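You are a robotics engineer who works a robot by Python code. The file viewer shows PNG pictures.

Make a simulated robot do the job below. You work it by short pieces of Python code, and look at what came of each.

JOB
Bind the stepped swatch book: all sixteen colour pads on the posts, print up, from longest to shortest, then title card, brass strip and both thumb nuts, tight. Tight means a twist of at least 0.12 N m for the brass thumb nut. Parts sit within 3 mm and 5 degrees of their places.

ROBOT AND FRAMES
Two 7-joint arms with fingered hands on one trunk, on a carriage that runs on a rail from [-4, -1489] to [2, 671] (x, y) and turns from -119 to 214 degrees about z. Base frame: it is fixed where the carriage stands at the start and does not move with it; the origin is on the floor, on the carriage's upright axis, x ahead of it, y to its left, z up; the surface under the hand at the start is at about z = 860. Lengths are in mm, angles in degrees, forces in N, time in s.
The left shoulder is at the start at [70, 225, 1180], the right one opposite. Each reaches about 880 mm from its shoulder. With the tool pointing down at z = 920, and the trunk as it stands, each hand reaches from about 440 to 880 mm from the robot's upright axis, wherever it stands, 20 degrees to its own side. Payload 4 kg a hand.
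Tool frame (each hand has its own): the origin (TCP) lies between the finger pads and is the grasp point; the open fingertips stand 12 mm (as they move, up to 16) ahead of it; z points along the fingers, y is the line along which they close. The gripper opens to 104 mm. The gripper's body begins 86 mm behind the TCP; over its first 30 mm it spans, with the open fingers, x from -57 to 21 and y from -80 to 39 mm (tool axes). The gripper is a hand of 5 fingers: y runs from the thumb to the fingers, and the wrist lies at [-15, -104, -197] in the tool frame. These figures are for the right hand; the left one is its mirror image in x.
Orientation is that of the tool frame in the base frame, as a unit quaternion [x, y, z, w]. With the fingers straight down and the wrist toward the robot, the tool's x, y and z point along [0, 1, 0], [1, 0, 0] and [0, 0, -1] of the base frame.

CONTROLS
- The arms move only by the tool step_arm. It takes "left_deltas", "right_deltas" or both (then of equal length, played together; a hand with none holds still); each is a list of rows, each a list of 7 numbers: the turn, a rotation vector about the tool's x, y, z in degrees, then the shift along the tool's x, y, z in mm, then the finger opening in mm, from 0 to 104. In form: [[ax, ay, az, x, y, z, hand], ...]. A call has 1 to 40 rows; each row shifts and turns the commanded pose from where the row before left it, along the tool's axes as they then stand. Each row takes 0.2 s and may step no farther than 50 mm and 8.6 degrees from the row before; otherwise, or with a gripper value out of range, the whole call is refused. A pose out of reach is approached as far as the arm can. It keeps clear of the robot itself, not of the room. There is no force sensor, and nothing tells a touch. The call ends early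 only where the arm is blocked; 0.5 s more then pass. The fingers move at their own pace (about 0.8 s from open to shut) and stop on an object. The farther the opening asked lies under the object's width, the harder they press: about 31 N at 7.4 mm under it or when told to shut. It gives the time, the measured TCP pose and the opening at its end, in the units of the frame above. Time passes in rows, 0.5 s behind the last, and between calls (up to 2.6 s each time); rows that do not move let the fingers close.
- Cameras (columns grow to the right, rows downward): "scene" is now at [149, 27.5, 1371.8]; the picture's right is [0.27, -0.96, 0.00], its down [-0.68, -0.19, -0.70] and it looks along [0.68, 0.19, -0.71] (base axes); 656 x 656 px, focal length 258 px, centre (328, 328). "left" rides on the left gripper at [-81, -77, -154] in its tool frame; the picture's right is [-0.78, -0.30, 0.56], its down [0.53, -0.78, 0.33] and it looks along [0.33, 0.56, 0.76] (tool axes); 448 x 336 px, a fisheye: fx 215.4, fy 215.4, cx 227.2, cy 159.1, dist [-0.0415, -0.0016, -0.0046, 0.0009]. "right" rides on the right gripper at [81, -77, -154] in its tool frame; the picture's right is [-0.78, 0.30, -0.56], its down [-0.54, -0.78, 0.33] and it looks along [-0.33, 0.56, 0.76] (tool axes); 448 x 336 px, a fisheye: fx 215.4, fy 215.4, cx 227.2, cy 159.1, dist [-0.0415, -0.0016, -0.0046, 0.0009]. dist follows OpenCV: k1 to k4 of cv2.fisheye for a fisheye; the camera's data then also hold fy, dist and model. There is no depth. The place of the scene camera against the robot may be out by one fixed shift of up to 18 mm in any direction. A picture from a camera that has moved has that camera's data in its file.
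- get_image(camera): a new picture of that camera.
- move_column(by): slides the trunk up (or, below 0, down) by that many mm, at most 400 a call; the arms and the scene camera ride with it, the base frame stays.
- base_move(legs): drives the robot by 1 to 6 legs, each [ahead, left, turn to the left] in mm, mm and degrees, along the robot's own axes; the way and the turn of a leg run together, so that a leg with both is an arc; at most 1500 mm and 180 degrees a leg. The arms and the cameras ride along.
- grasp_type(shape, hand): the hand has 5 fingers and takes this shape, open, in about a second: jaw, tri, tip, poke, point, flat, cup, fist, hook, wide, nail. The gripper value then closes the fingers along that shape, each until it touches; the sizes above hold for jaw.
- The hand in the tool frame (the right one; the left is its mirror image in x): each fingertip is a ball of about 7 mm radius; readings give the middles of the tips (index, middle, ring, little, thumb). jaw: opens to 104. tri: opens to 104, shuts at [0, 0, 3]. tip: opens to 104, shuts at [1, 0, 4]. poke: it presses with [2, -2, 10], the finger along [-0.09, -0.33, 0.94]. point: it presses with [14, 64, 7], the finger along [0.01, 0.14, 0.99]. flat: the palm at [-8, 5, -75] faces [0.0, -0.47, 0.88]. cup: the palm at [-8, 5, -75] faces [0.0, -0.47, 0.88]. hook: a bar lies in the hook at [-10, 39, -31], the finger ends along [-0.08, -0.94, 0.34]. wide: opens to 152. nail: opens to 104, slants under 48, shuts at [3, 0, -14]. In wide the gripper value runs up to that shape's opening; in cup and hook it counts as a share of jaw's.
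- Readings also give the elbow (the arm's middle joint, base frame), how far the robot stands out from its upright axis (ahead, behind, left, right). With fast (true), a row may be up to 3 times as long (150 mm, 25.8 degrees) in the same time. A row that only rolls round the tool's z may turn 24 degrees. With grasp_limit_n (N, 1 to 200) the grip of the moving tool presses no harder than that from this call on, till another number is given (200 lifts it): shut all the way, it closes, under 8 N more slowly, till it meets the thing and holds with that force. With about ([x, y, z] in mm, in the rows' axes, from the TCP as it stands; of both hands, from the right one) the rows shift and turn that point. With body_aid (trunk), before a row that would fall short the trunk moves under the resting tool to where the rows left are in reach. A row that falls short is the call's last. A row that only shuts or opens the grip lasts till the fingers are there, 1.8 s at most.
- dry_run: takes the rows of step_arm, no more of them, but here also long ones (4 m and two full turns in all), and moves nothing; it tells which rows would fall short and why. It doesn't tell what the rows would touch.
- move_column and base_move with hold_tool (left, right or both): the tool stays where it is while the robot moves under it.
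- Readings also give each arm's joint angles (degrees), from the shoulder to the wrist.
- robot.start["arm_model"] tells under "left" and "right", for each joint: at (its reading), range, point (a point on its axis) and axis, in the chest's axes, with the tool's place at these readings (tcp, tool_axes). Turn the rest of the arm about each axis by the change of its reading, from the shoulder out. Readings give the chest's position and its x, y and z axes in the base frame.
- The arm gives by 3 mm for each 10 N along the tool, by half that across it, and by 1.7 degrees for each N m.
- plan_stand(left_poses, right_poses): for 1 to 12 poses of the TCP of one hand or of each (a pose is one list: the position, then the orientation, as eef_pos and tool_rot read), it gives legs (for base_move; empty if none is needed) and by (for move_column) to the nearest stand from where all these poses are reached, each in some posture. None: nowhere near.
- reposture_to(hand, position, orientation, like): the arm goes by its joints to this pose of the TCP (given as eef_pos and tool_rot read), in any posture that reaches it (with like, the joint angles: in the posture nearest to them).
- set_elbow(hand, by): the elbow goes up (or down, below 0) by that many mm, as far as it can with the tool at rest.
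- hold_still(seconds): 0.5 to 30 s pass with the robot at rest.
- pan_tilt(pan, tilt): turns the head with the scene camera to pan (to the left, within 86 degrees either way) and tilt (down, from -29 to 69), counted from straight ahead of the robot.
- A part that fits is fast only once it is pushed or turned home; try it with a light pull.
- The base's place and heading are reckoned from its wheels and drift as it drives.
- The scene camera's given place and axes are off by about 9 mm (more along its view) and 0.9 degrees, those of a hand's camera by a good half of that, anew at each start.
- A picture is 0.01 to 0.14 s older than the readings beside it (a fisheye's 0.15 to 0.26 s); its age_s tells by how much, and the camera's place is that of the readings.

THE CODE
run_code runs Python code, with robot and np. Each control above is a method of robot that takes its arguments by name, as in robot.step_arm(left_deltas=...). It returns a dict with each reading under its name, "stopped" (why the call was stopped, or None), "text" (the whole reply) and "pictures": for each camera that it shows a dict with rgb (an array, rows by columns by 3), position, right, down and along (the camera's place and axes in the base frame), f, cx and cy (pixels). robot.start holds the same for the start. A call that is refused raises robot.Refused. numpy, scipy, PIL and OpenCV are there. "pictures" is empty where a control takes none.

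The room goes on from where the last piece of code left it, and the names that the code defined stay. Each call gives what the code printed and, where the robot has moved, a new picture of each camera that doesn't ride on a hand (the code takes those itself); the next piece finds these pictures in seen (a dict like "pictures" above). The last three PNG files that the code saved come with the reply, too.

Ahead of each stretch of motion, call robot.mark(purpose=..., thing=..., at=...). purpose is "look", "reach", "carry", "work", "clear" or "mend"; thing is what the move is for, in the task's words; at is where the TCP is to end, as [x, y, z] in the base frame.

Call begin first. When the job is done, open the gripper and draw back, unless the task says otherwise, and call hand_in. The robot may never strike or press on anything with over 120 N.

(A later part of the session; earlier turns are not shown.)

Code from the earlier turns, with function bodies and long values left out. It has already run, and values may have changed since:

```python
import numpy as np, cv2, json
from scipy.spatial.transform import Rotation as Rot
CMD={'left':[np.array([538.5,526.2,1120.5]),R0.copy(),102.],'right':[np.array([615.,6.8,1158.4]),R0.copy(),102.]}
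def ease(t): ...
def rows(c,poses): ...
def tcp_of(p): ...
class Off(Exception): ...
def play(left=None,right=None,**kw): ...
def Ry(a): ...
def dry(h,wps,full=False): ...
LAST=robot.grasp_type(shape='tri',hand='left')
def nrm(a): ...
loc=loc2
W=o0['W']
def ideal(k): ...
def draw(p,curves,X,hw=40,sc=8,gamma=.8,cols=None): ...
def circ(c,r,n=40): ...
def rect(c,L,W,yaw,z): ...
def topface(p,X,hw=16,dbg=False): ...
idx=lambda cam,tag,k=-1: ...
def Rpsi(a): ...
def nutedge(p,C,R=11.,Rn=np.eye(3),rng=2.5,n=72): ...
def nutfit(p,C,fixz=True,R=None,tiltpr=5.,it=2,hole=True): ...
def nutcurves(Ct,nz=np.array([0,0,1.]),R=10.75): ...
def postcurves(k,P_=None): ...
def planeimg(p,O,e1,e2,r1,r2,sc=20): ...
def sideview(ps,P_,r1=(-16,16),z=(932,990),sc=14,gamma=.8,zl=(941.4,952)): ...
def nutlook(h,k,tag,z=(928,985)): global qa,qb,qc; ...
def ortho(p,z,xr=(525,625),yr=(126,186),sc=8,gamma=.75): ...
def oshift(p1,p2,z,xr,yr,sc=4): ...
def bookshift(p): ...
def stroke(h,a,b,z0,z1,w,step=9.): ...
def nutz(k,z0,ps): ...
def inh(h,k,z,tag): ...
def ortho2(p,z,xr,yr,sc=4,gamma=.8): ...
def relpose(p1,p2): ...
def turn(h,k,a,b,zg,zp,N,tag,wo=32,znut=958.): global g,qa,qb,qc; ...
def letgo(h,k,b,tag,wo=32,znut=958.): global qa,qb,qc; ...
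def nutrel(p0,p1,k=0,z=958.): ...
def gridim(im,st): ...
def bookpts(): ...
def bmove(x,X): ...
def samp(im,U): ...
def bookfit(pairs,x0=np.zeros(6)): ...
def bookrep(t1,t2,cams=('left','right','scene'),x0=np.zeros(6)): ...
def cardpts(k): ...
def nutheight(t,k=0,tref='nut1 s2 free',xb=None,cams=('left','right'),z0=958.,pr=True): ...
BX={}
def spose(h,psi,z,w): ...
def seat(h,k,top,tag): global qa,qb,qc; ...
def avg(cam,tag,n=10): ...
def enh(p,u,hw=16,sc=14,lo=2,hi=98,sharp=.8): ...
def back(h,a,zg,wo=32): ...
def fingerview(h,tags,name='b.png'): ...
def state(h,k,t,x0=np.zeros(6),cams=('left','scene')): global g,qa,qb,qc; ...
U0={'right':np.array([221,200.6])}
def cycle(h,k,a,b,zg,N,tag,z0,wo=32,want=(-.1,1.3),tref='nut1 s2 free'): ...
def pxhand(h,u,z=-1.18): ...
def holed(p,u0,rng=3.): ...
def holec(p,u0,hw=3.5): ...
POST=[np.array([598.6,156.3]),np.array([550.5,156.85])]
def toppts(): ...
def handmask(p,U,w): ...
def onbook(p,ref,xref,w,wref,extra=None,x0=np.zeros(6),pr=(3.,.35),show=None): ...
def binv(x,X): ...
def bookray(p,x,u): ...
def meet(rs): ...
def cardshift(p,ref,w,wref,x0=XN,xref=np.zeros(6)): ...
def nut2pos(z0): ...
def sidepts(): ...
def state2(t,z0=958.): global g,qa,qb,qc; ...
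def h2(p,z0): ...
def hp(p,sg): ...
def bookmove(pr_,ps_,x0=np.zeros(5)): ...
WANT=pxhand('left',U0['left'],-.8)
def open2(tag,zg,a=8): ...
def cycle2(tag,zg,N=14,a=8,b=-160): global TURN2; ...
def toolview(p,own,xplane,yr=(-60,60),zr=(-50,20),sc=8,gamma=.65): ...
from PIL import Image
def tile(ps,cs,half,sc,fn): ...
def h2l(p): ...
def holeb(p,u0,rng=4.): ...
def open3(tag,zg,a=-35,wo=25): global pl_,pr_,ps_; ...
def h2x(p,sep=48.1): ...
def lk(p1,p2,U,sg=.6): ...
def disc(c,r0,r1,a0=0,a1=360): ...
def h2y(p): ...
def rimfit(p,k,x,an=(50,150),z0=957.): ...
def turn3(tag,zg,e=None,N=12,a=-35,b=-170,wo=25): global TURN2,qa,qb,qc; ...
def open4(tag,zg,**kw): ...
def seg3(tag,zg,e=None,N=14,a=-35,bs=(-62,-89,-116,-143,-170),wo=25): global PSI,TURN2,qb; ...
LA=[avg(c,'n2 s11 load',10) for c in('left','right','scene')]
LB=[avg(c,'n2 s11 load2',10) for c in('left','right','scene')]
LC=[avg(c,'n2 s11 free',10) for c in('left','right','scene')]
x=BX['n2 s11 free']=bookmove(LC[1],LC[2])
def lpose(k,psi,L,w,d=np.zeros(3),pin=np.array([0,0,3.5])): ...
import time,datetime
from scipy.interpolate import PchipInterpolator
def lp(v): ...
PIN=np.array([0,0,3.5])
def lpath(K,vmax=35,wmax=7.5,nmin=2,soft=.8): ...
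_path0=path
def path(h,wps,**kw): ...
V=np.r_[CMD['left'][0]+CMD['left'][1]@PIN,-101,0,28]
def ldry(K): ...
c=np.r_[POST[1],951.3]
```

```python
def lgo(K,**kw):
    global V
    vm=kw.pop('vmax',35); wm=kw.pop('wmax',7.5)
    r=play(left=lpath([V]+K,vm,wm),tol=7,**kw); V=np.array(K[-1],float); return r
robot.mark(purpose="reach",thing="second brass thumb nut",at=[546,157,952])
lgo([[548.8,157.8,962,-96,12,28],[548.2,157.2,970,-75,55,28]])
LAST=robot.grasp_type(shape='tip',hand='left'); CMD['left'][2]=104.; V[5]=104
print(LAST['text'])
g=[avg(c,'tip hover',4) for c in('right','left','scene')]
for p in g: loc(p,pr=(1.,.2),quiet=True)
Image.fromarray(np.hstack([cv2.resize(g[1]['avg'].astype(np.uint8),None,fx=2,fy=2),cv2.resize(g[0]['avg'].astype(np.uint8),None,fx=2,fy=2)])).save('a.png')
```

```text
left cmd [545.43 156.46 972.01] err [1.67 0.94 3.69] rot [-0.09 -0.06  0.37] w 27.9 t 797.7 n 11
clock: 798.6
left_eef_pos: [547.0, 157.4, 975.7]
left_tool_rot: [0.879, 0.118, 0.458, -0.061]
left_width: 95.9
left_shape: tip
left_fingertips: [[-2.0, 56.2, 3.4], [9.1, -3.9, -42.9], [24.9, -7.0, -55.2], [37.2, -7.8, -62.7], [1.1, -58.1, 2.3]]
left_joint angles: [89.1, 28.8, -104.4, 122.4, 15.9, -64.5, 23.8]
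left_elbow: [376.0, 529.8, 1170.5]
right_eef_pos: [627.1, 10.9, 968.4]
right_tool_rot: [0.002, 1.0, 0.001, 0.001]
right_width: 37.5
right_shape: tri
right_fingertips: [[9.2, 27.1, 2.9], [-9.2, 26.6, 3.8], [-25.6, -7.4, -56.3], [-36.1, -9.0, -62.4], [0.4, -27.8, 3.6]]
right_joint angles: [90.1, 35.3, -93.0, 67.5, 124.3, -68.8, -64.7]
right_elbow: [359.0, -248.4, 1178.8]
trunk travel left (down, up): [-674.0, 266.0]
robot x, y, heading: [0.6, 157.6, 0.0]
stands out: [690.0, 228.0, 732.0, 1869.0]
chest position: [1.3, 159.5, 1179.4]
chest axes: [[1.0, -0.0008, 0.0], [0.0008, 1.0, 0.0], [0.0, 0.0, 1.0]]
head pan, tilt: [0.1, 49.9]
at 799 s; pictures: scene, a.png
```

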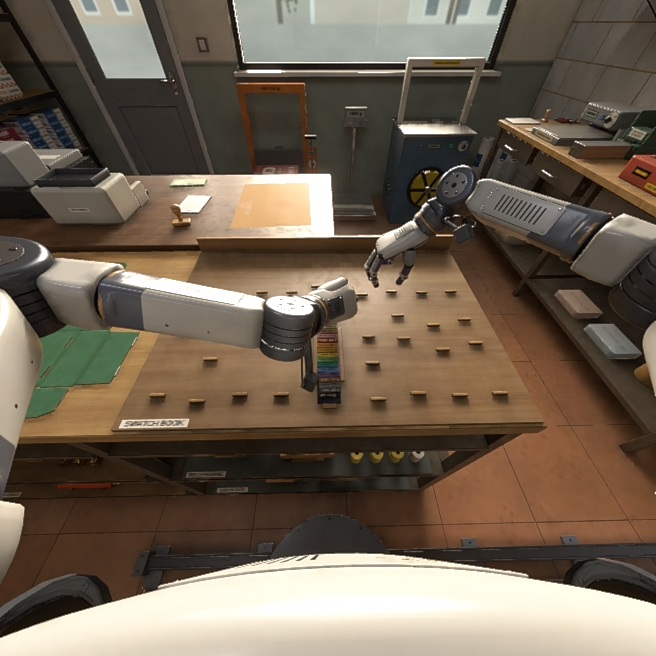

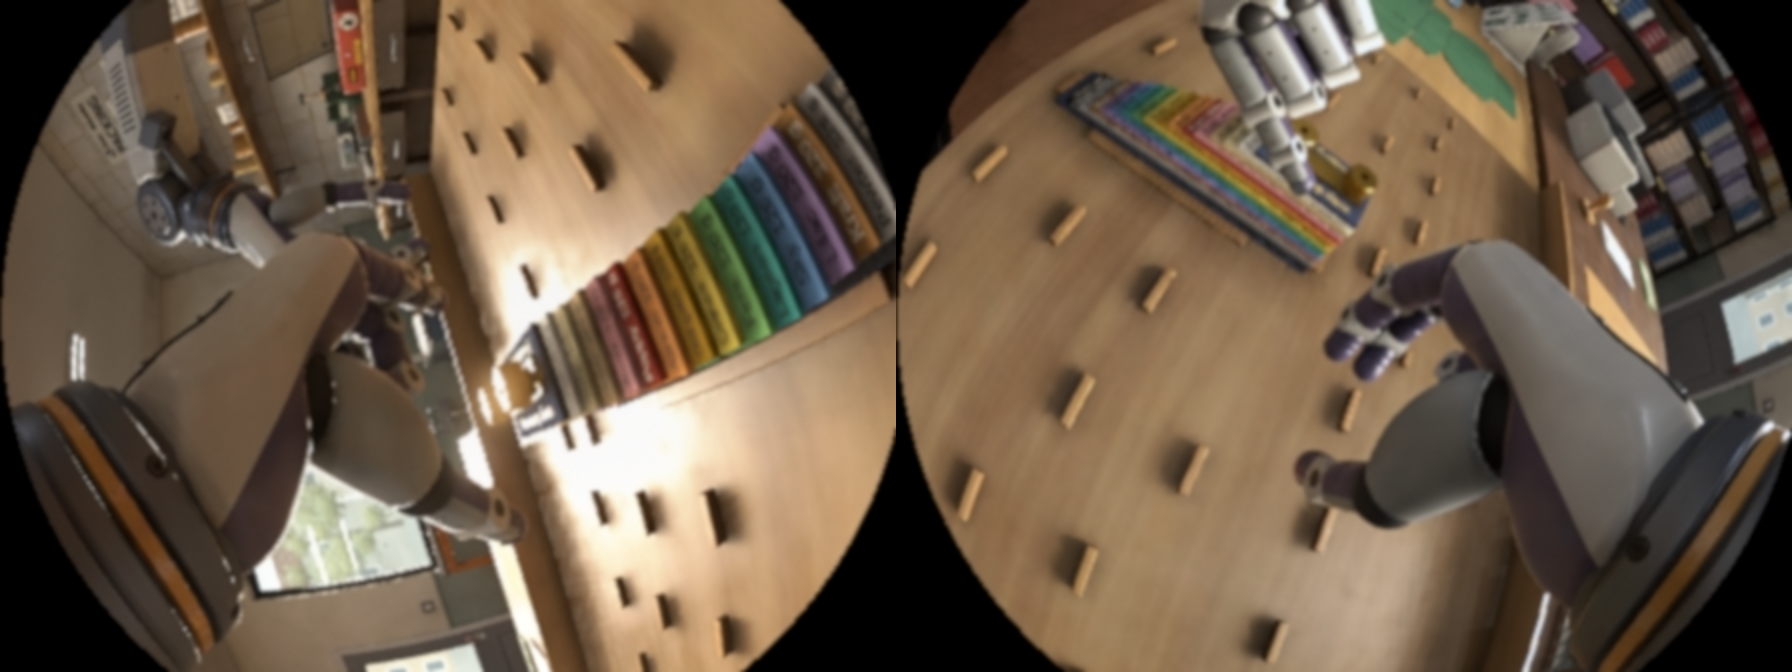

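```python
def nutpos(k,x): return bmove(x,np.array([[*POST[k],956.2]]))[0]
def lshow(g,k,x,name='a.png',hw=(30,30)):
    T=np.array(LAST['left_eef_pos']); Rt=Rot.from_quat(LAST['left_tool_rot']).as_matrix(); tips=np.array(LAST['left_fingertips'])[[0,4]]@Rt.T+T
    C=nutpos(k,x); cs=[circ(C,10),circ(C-[0,0,10],10)]
    T2,R2=tcp_of(g[1]); print('reading tcp',T,'camera tcp',T2,'lm',g[1].get('lm') if np.isscalar(g[1].get('lm')) else len(g[1].get('lm') or []),'tips',tips,'nut',C)
    ims=[]
    for p,h_ in zip(g[:2],hw):
        p2=dict(p); p2['rgb']=p.get('avg',p['rgb']).astype(np.uint8); ims.append(draw(p2,cs+[[t] for t in tips],C+[0,0,5],h_,600//(2*h_),.8))
    Image.fromarray(np.hstack(ims)).save(name)
x=BX['n2 s11 free']; lshow(g,1,x,hw=(50,50))
```

```text
reading tcp [547.  157.4 975.7] camera tcp [546.09 156.76 974.82] lm 2 tips [[563.38 103.61 972.16]
 [534.13 214.11 975.23]] nut [549.89 157.28 956.2 ]
at 799 s; pictures: a.png
```

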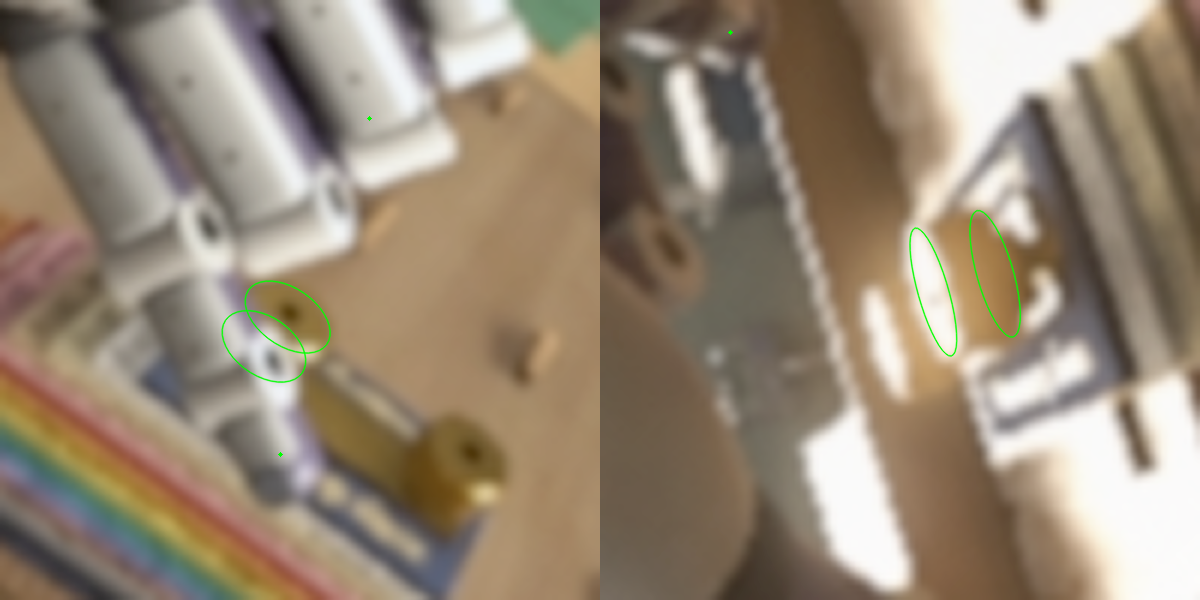

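```python
lgo([[549.3,157.0,949.4,-75,55,30]],vmax=6)
g=[avg(c,'tip2 open',4) for c in('right','left','scene')]
for p in g: loc(p,pr=(1.,.2),quiet=True)
print(LAST['left_fingertips'],LAST['left_width']); lshow(g,1,x,hw=(37,37))
```

```text
left cmd [546.53 156.26 951.41] err [ 1.67 -0.26  3.19] rot [-0.04 -0.05  0.27] w 32.2 t 800.4 n 5
[[0.0, 21.7, 4.7], [9.0, -4.2, -46.4], [24.9, -7.0, -55.2], [36.4, -8.3, -62.0], [0.4, -24.9, 2.4]] 32.2
reading tcp [548.2 156.  954.6] camera tcp [547.28 154.95 953.39] lm 1 tips [[557.63 136.08 951.93]
 [543.76 180.6  953.53]] nut [549.89 157.28 956.2 ]
at 800 s; pictures: scene, a.png
```

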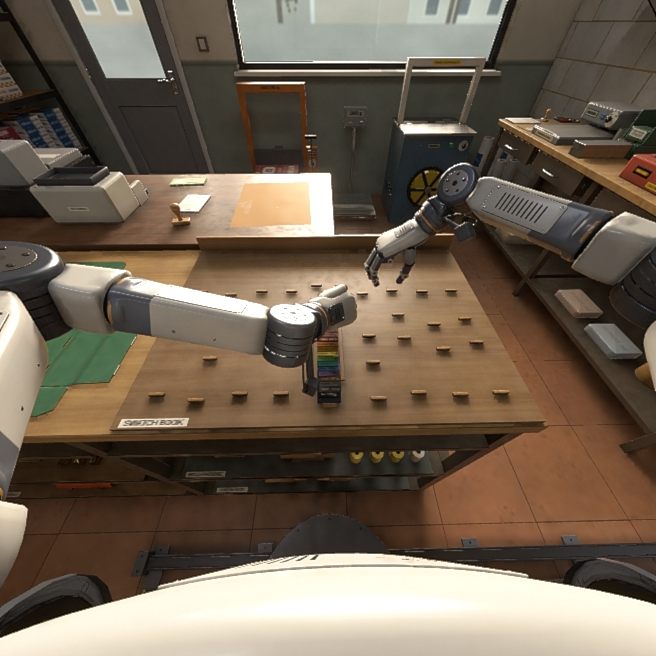

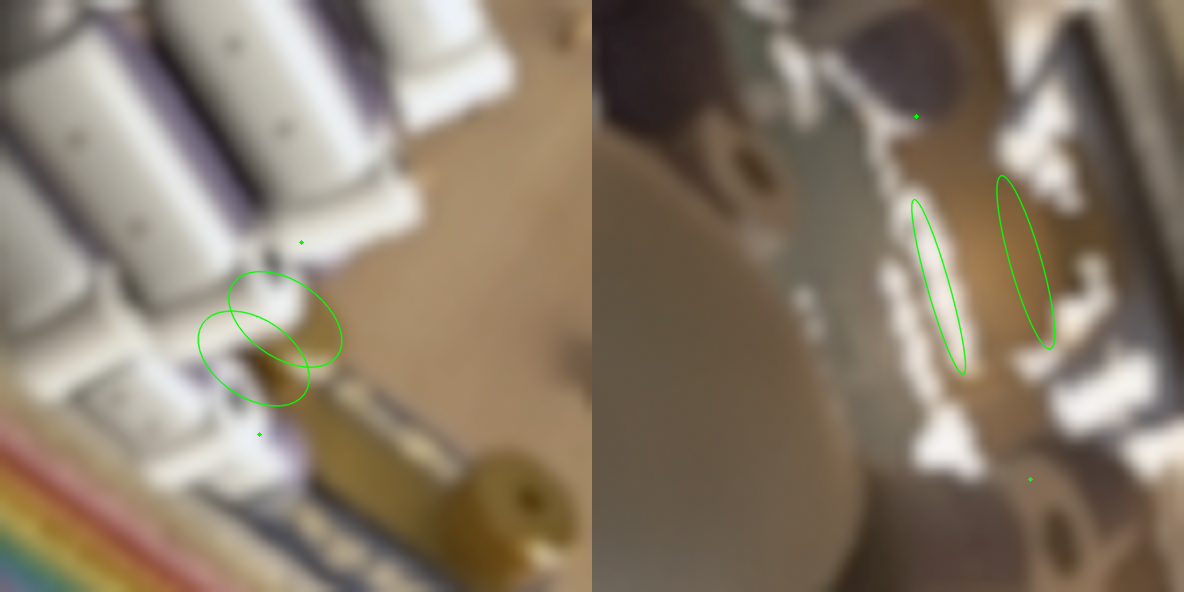

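```python
robot.mark(purpose="work",thing="second brass thumb nut",at=[546.5,156.3,951])
V[2]-=.6; V[5]=5
play(left=[lp(V)],grasp_limit_n=20,tol=7)
def lstate(tag,k,n=4,show=True):
    global g,x
    g=[avg(c,tag,n) for c in('right','left','scene')]
    for p in g: p['rgb']=p['avg'].round().astype(np.uint8); loc(p,pr=(1.,.2),quiet=True)
    x=BX[tag]=bookmove(g[0],g[2]); print(tag,'book',x,'tips',np.array(LAST['left_fingertips'])[[0,4]].tolist(),'w',LAST['left_width'])
    if show: lshow(g,k,x,hw=(37,37))
    return g
G0=g; G1=lstate('tip2 grip',1); print(relpose(G0[1],G1[1]))
```

```text
left cmd [546.53 156.26 950.81] err [ 2.37 -0.46  2.59] rot [-0.19 -0.07  0.31] w 12.7 t 801.5 n 1
tip2 grip book [-0.58  0.63  0.01  0.06  0.    0.29] tips [[-1.0, 12.7, 4.5], [0.4, -16.6, 3.1]] w 12.7
reading tcp [548.9 155.8 953.4] camera tcp [547.53 156.3  952.75] lm 1 tips [[555.26 144.36 950.05]
 [547.19 172.54 951.89]] nut [549.92 157.14 956.21]
(array([ 0.52, -0.02, -0.09, -0.08, -0.09, -0.01]), np.float64(0.10249742991771578), 6, np.float64(0.028258731774154514))
at 802 s; pictures: scene, a.png
```

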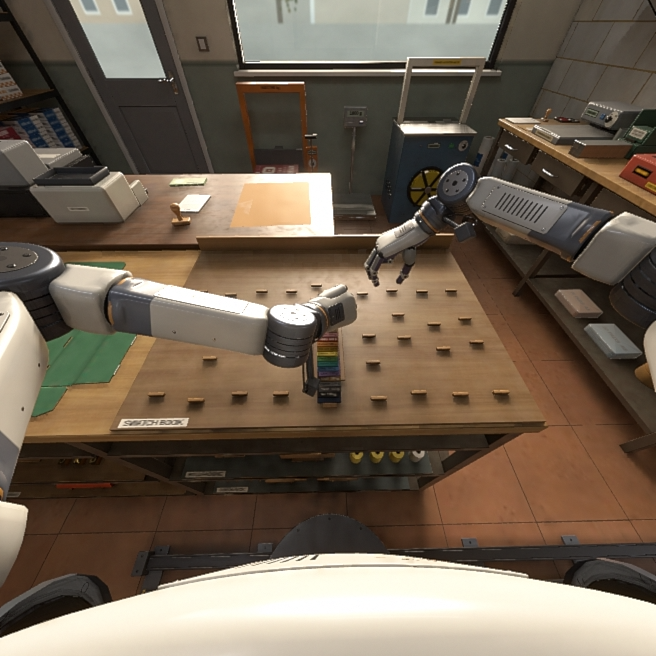

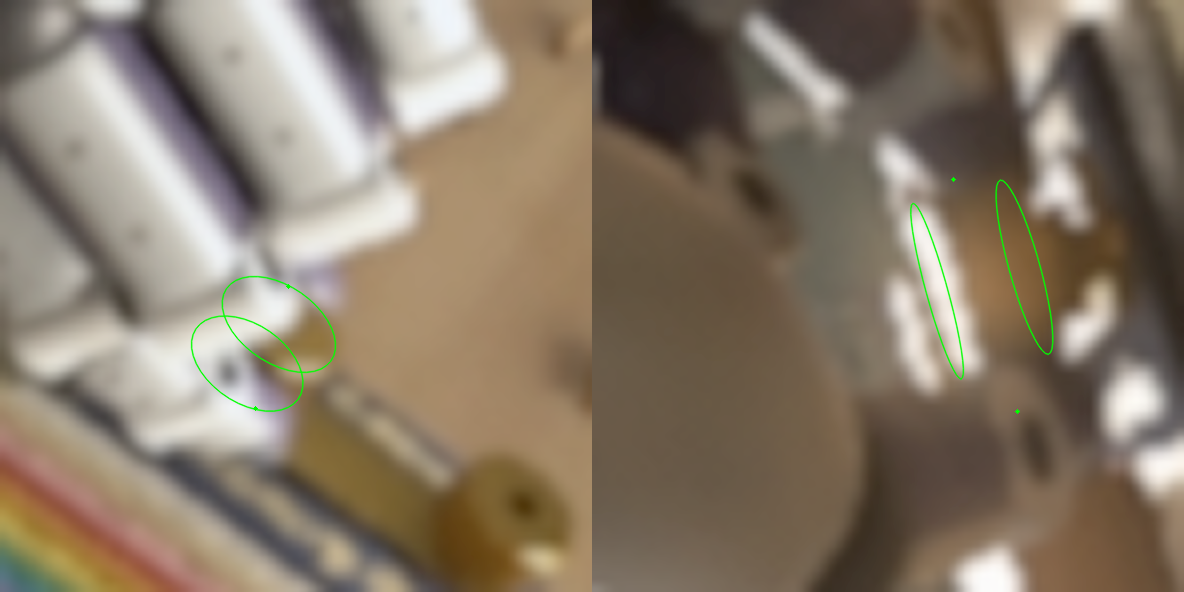

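```python
def setpin(p):
    global PIN
    PIN=np.array(p,float); V[:3]=CMD['left'][0]+CMD['left'][1]@PIN
setpin([0,-1.6,3.3]); print(V)
lgo([[*V[:3],-89,55,5]],wmax=4.5)
G2=lstate('tip2 -89',1); fingerview('left',['tip2 open','tip2 grip','tip2 -89'],'b.png')
```

```text
[548.73 158.5  948.91 -75.    55.     5.  ]
left cmd [546.05 156.86 950.81] err [3.45 1.44 2.19] rot [ 0.18 -0.28  0.39] w 10.5 t 802.6 n 4
tip2 -89 book [-0.92  0.64 -0.09 -0.02  0.    0.21] tips [[0.6, 13.3, 5.0], [-0.8, -16.8, 2.8]] w 10.5
reading tcp [549.5 158.3 953. ] camera tcp [550.37 158.02 953.19] lm 2 tips [[554.27 145.12 950.6 ]
 [550.94 175.15 950.8 ]] nut [549.57 157.34 956.11]
at 803 s; pictures: scene, a.png, b.png
```

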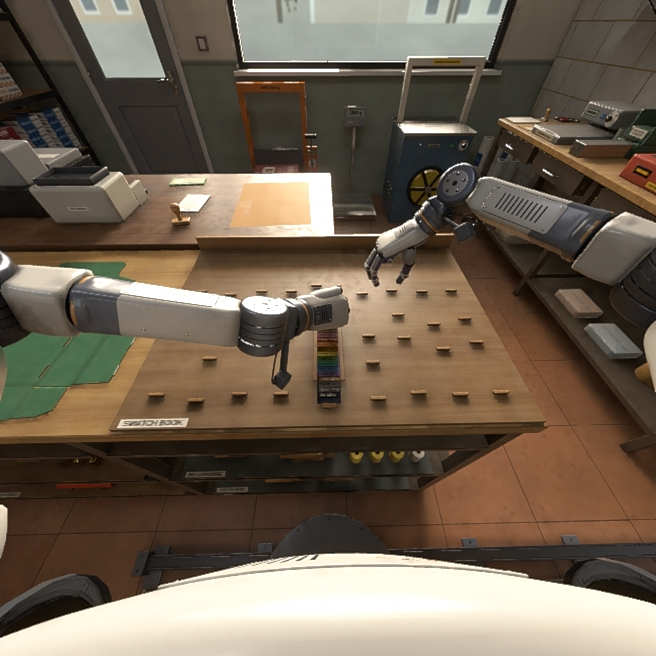

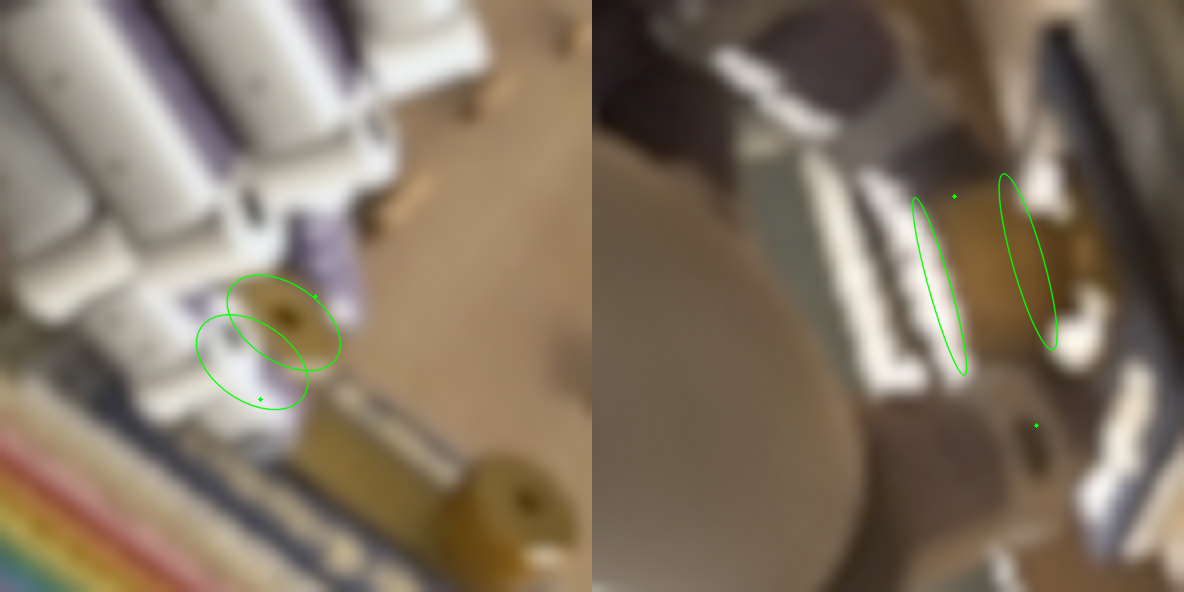

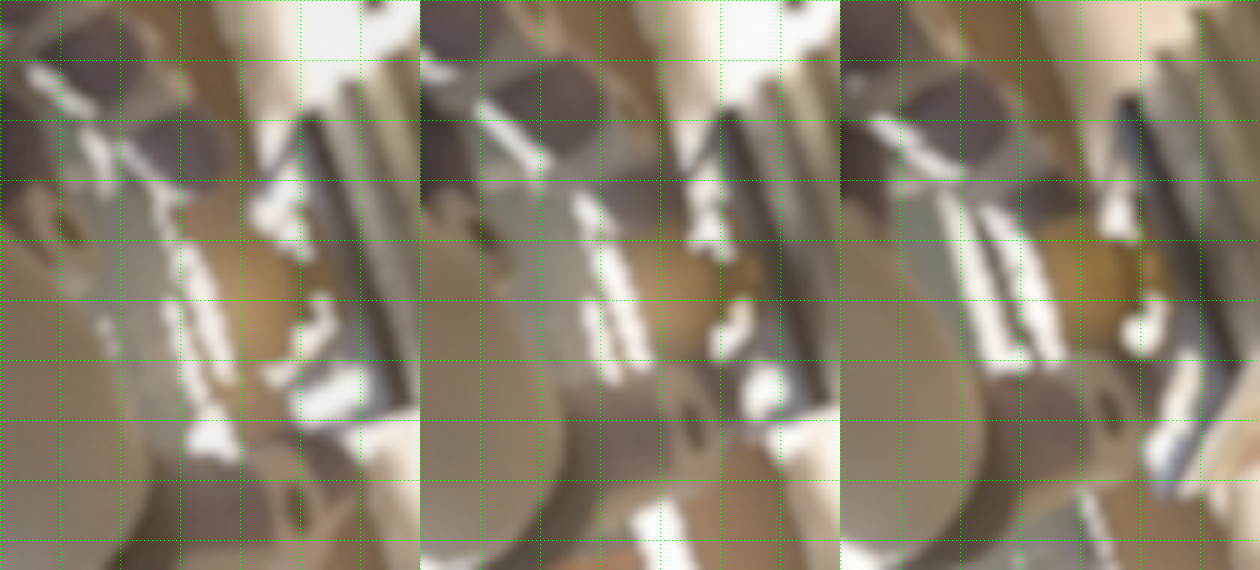

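```python
lgo([[V[0]-2.2,V[1]-.4,V[2],-106,55,5]],wmax=9,grasp_limit_n=27)
G3=lstate('tip2 -106',1); fingerview('left',['tip2 grip','tip2 -89','tip2 -106'],'b.png')
```

```text
left cmd [543.49 157.31 950.81] err [6.91 0.79 3.69] rot [ 0.07 -0.21  0.63] w 10.9 t 803.6 n 3
Traceback (most recent call last):
  File "code407", line 1, in <module>
    lgo([[V[0]-2.2,V[1]-.4,V[2],-106,55,5]],wmax=9,grasp_limit_n=27)
    ~~~^^^^^^^^^^^^^^^^^^^^^^^^^^^^^^^^^^^^^^^^^^^^^^^^^^^^^^^^^^^^^
  File "code402", line 4, in lgo
    r=play(left=lpath([V]+K,vm,wm),tol=7,**kw); V=np.array(K[-1],float); return r
  File "code108", line 14, in play
    def play(left=None,right=None,**kw): return _play1(left=quant('left',left),right=quant('right',right),**kw)
                                                ~~~~~~^^^^^^^^^^^^^^^^^^^^^^^^^^^^^^^^^^^^^^^^^^^^^^^^^^^^^^^^^
  File "code39", line 9, in play
    if e>tol or er>tol*.4 or r['stopped']: raise Off('%s is off by %.1f mm, %.1f deg'%(h,e,er))
                                           ^^^^^^^^^^^^^^^^^^^^^^^^^^^^^^^^^^^^^^^^^^^^^^^^^^^^
Off: left is off by 7.9 mm, 0.7 deg
at 804 s; pictures: scene
```

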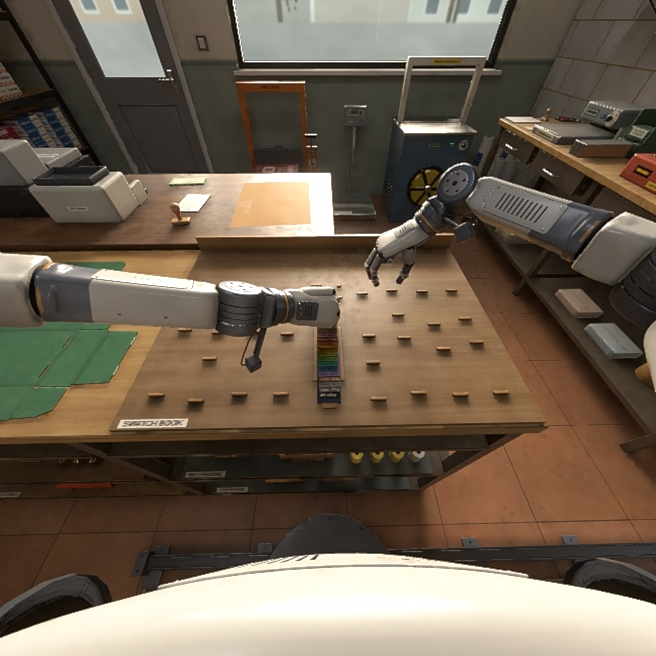

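```python
V=np.array([V[0]-2.2,V[1]-.4,V[2],-106,55,5])
G3=lstate('tip2 -106',1); fingerview('left',['tip2 grip','tip2 -89','tip2 -106'],'b.png'); print(LAST['left_joint angles'],LAST['left_elbow'])
```

```text
tip2 -106 book [-1.08  0.65  0.1  -0.17  0.    0.22] tips [[0.6, 13.3, 5.0], [-2.3, -14.9, 2.3]] w 10.9
reading tcp [550.4 158.1 954.5] camera tcp [551.14 158.94 953.51] lm 1 tips [[551.16 144.1  952.11]
 [554.91 172.32 951.33]] nut [549.42 157.58 956.29]
[96.2, 39.4, -115.3, 116.8, 17.1, -18.7, 8.1] [345.5, 585.6, 1197.1]
at 804 s; pictures: a.png, b.png
```

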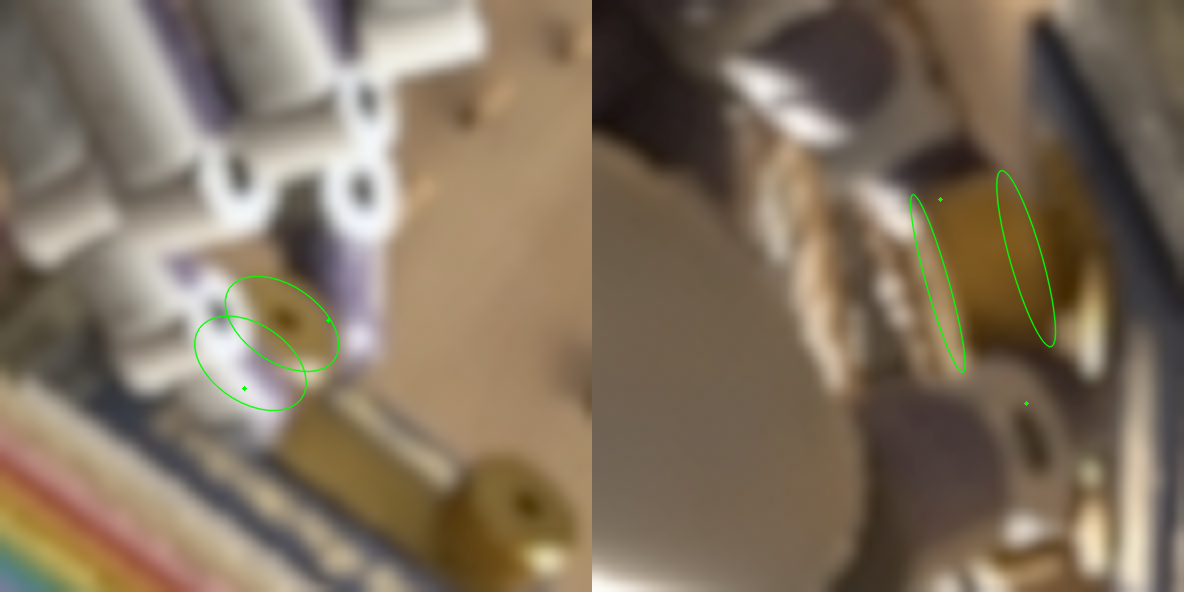

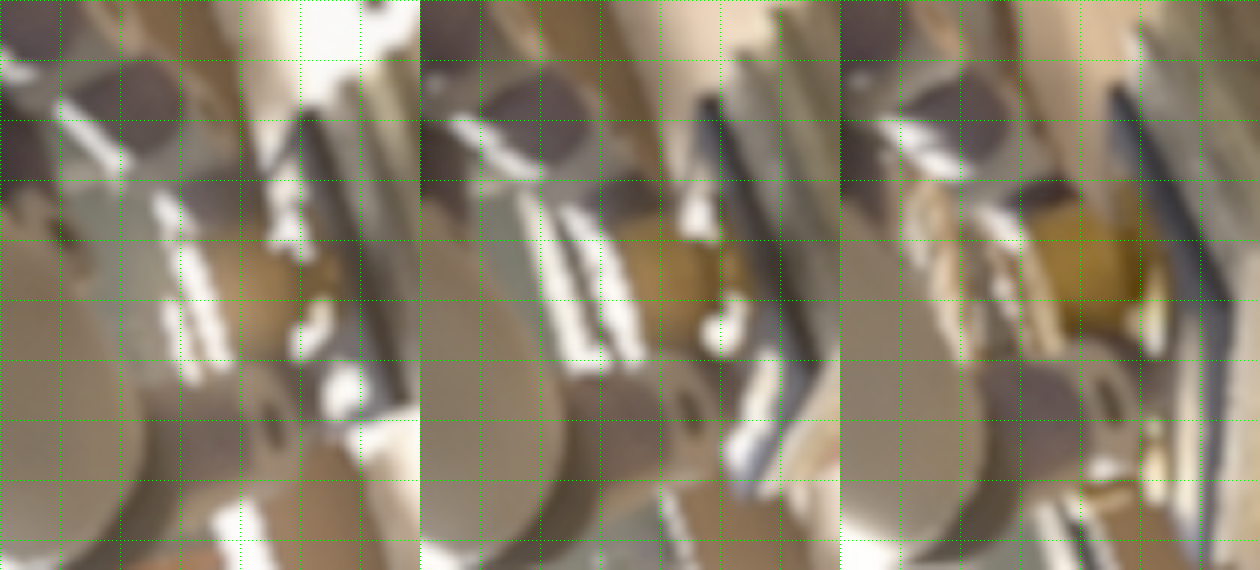

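```python
robot.mark(purpose="clear",thing="second brass thumb nut",at=[543.5,157.3,951])
V[5]=34; play(left=[lp(V)]*2,tol=9)
G4=lstate('tip2 free',1); print('spring back',relpose(G3[1],G4[1]))
print(rimfit(G4[0],0,x,(40,100),957),rimfit(G4[0],1,x,(40,100),957))
```

```text
left cmd [543.49 157.31 950.81] err [1.91 0.29 3.49] rot [0.11 0.04 0.12] w 35.0 t 805.2 n 2
tip2 free book [-0.91  0.83 -0.08  0.1   0.    0.27] tips [[-0.2, 23.8, 3.5], [0.2, -24.6, 3.0]] w 35.0
reading tcp [545.4 157.6 954.3] camera tcp [544.29 158.58 952.46] lm 3 tips [[541.53 133.96 952.09]
 [554.6  180.56 952.78]] nut [549.59 157.31 956.12]
spring back (array([-6.11,  1.  ,  0.75,  0.16,  0.56, -3.3 ]), np.float64(0.03269261904018531), 17, np.float64(0.11561122126380496))
(np.float64(956.4), np.float64(0.25)) (np.float64(956.92), np.float64(4.25))
at 805 s; pictures: scene, a.png
```

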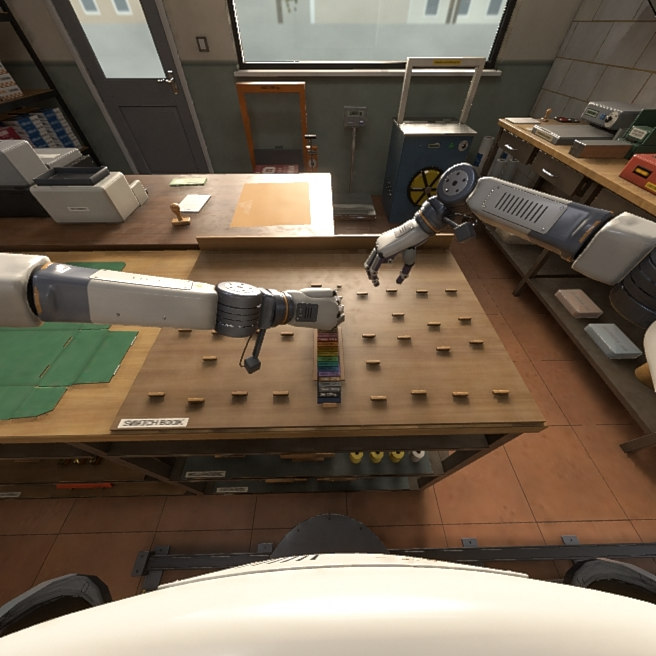

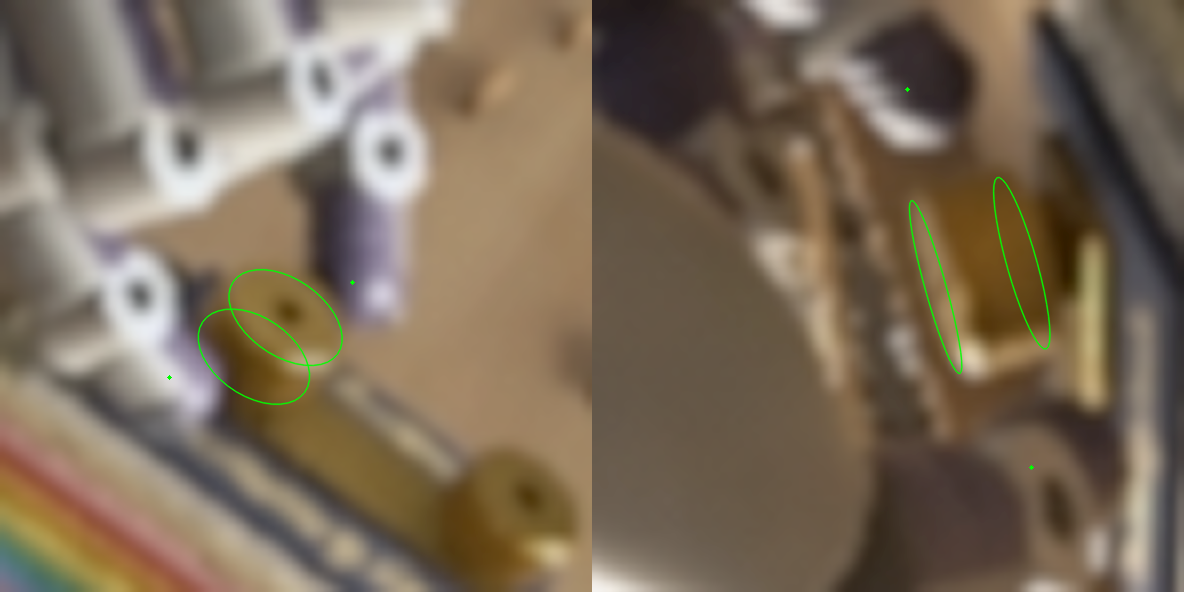

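```python
robot.mark(purpose="reach",thing="first brass thumb nut",at=[594,156.5,951])
lgo([[572,158.4,952.5,-90,55,34],[596.0,158.6,949.0,-76,55,34]],vmax=14)
G5=lstate('tip1 open',0)
```

```text
left cmd [593.76 156.39 950.89] err [2.34 1.11 2.51] rot [-0.21  0.3   0.02] w 34.9 t 806.8 n 6
tip1 open book [-1.01  0.91 -0.38 -0.07  0.    0.32] tips [[-0.2, 23.8, 3.5], [0.2, -24.6, 3.0]] w 34.9
reading tcp [596.1 157.5 953.4] camera tcp [591.93 156.3  950.99] lm 1 tips [[604.52 135.07 951.27]
 [592.63 181.98 951.77]] nut [597.58 157.32 955.82]
at 807 s; pictures: scene, a.png
```

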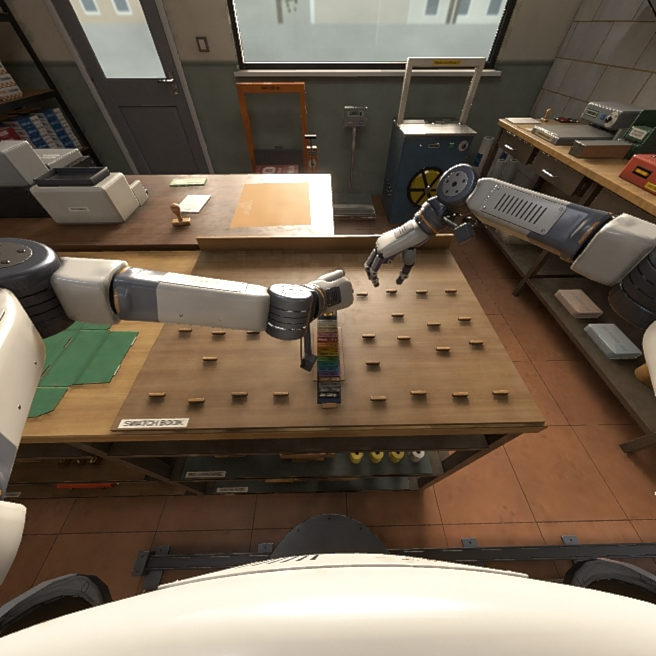

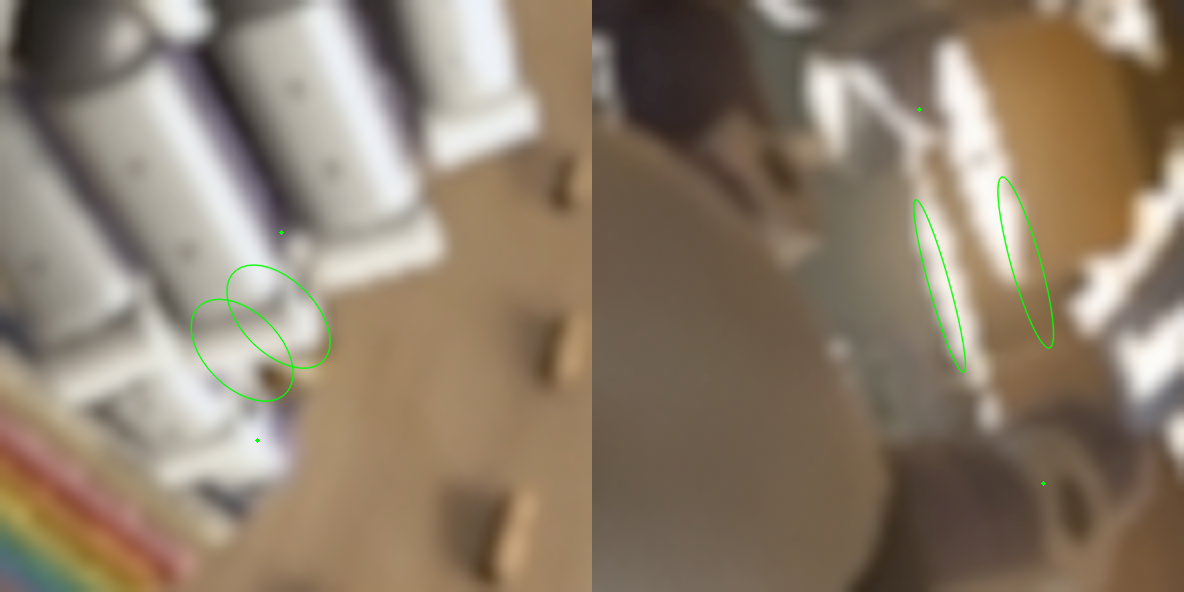

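```python
robot.mark(purpose="work",thing="first brass thumb nut",at=[593,157,951])
V[0]-=.7; V[2]-=.2; V[5]=5
play(left=[lp(V)],grasp_limit_n=25,tol=7)
G6=lstate('tip1 grip',0,show=False)
T_=np.array(LAST['left_fingertips'])[[0,4]]
assert abs(x[3])<1.2 and 26<T_[0,1]-T_[1,1]<33 and abs(T_[0,0]-T_[1,0])<3.5,'grip not square'
play(left=lpath([V,[V[0]+.5,V[1],V[2],-92,55,5]],wmax=7),tol=10); V=np.array([V[0]+.5,V[1],V[2],-92,55,5])
G7=lstate('tip1 -92',0); fingerview('left',['tip1 open','tip1 grip','tip1 -92'],'b.png')
```

```text
left cmd [593.06 156.39 950.69] err [2.34 0.41 2.61] rot [-0.11  0.31 -0.18] w 13.5 t 808.1 n 1
tip1 grip book [-0.97  0.92 -0.27 -0.27  0.    0.31] tips [[0.0, 14.1, 3.7], [0.5, -16.0, 3.2]] w 13.5
left cmd [593.04 157.1  950.69] err [3.56 2.1  2.61] rot [ 0.07 -0.18  0.36] w 12.9 t 809.2 n 3
tip1 -92 book [-1.07  1.01 -0.47  0.    0.    0.26] tips [[0.4, 15.1, 4.6], [-1.1, -13.7, 2.1]] w 12.9
reading tcp [596.6 159.2 953.3] camera tcp [595.33 160.1  951.05] lm 2 tips [[600.17 143.99 950.98]
 [598.09 172.87 951.22]] nut [597.53 157.3  955.73]
at 809 s; pictures: scene, a.png, b.png
```

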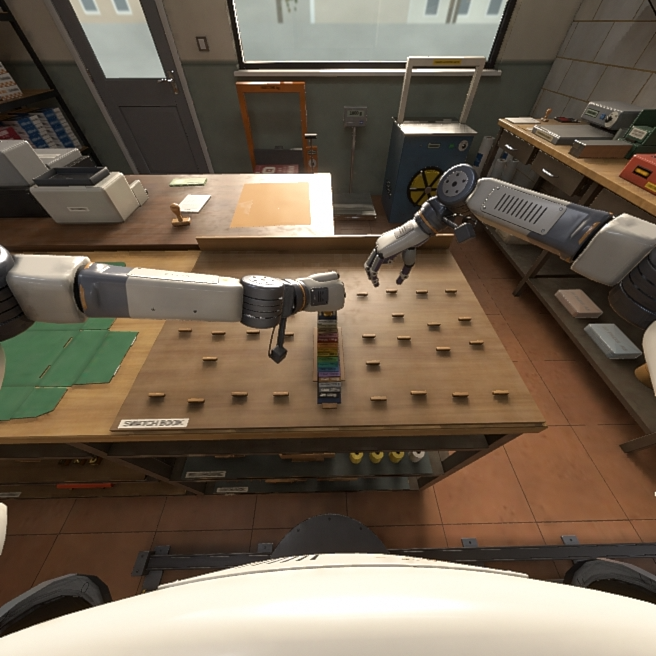

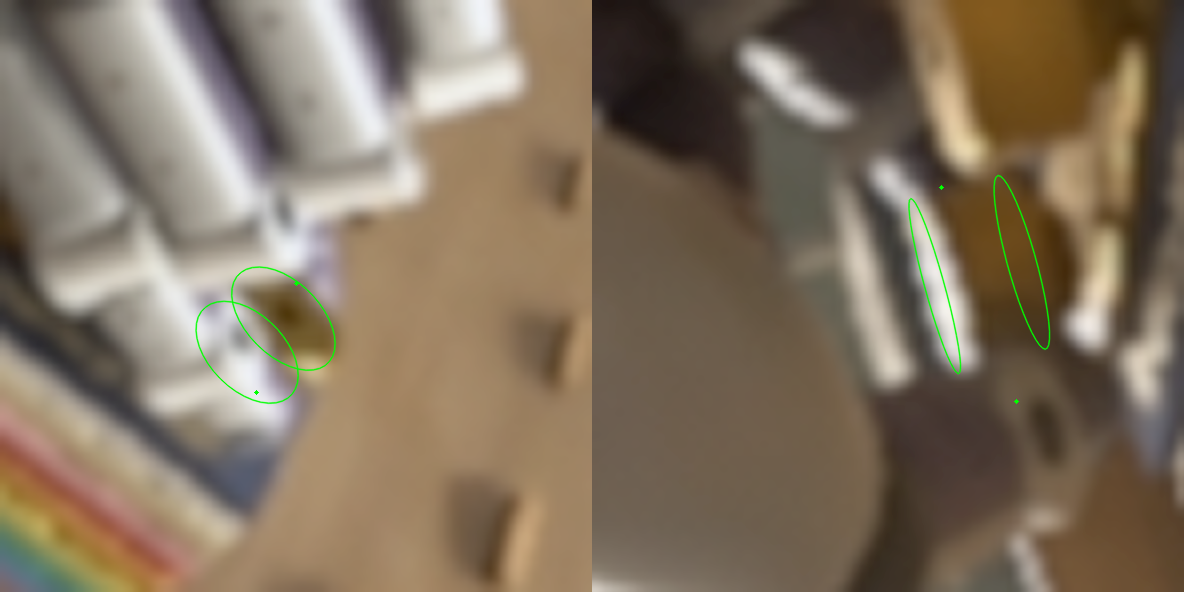

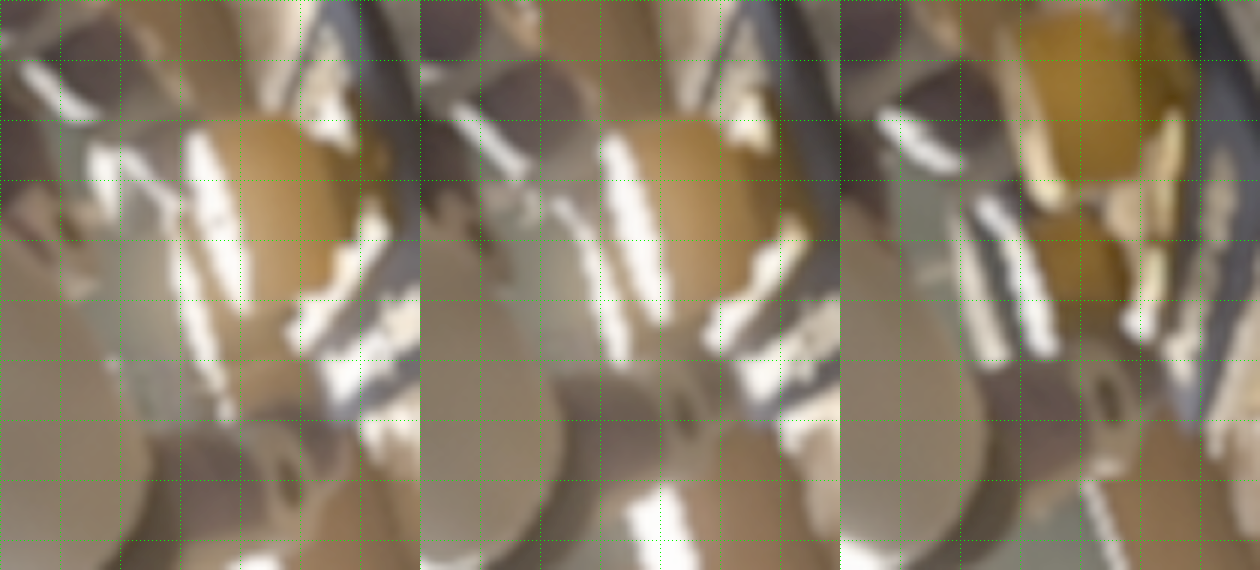

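```python
V2=np.array([V[0]-.3,V[1]+.2,V[2],-107,55,5]); play(left=lpath([V,V2],wmax=9),grasp_limit_n=28,tol=11); V=V2
G8=lstate('tip1 -107',0); fingerview('left',['tip1 grip','tip1 -92','tip1 -107'],'b.png')
```

```text
left cmd [592.45 158.06 950.69] err [7.35 2.74 3.21] rot [ 0.16 -0.38  0.91] w 13.2 t 810.2 n 3
tip1 -107 book [-1.17  1.    0.12 -0.26  0.    0.26] tips [[0.4, 15.1, 4.6], [-3.0, -12.9, 2.7]] w 13.2
reading tcp [599.8 160.8 953.9] camera tcp [599.94 161.06 953.26] lm 1 tips [[599.47 145.19 951.54]
 [603.87 173.07 949.95]] nut [597.42 157.7  956.32]
at 810 s; pictures: scene, a.png, b.png
```

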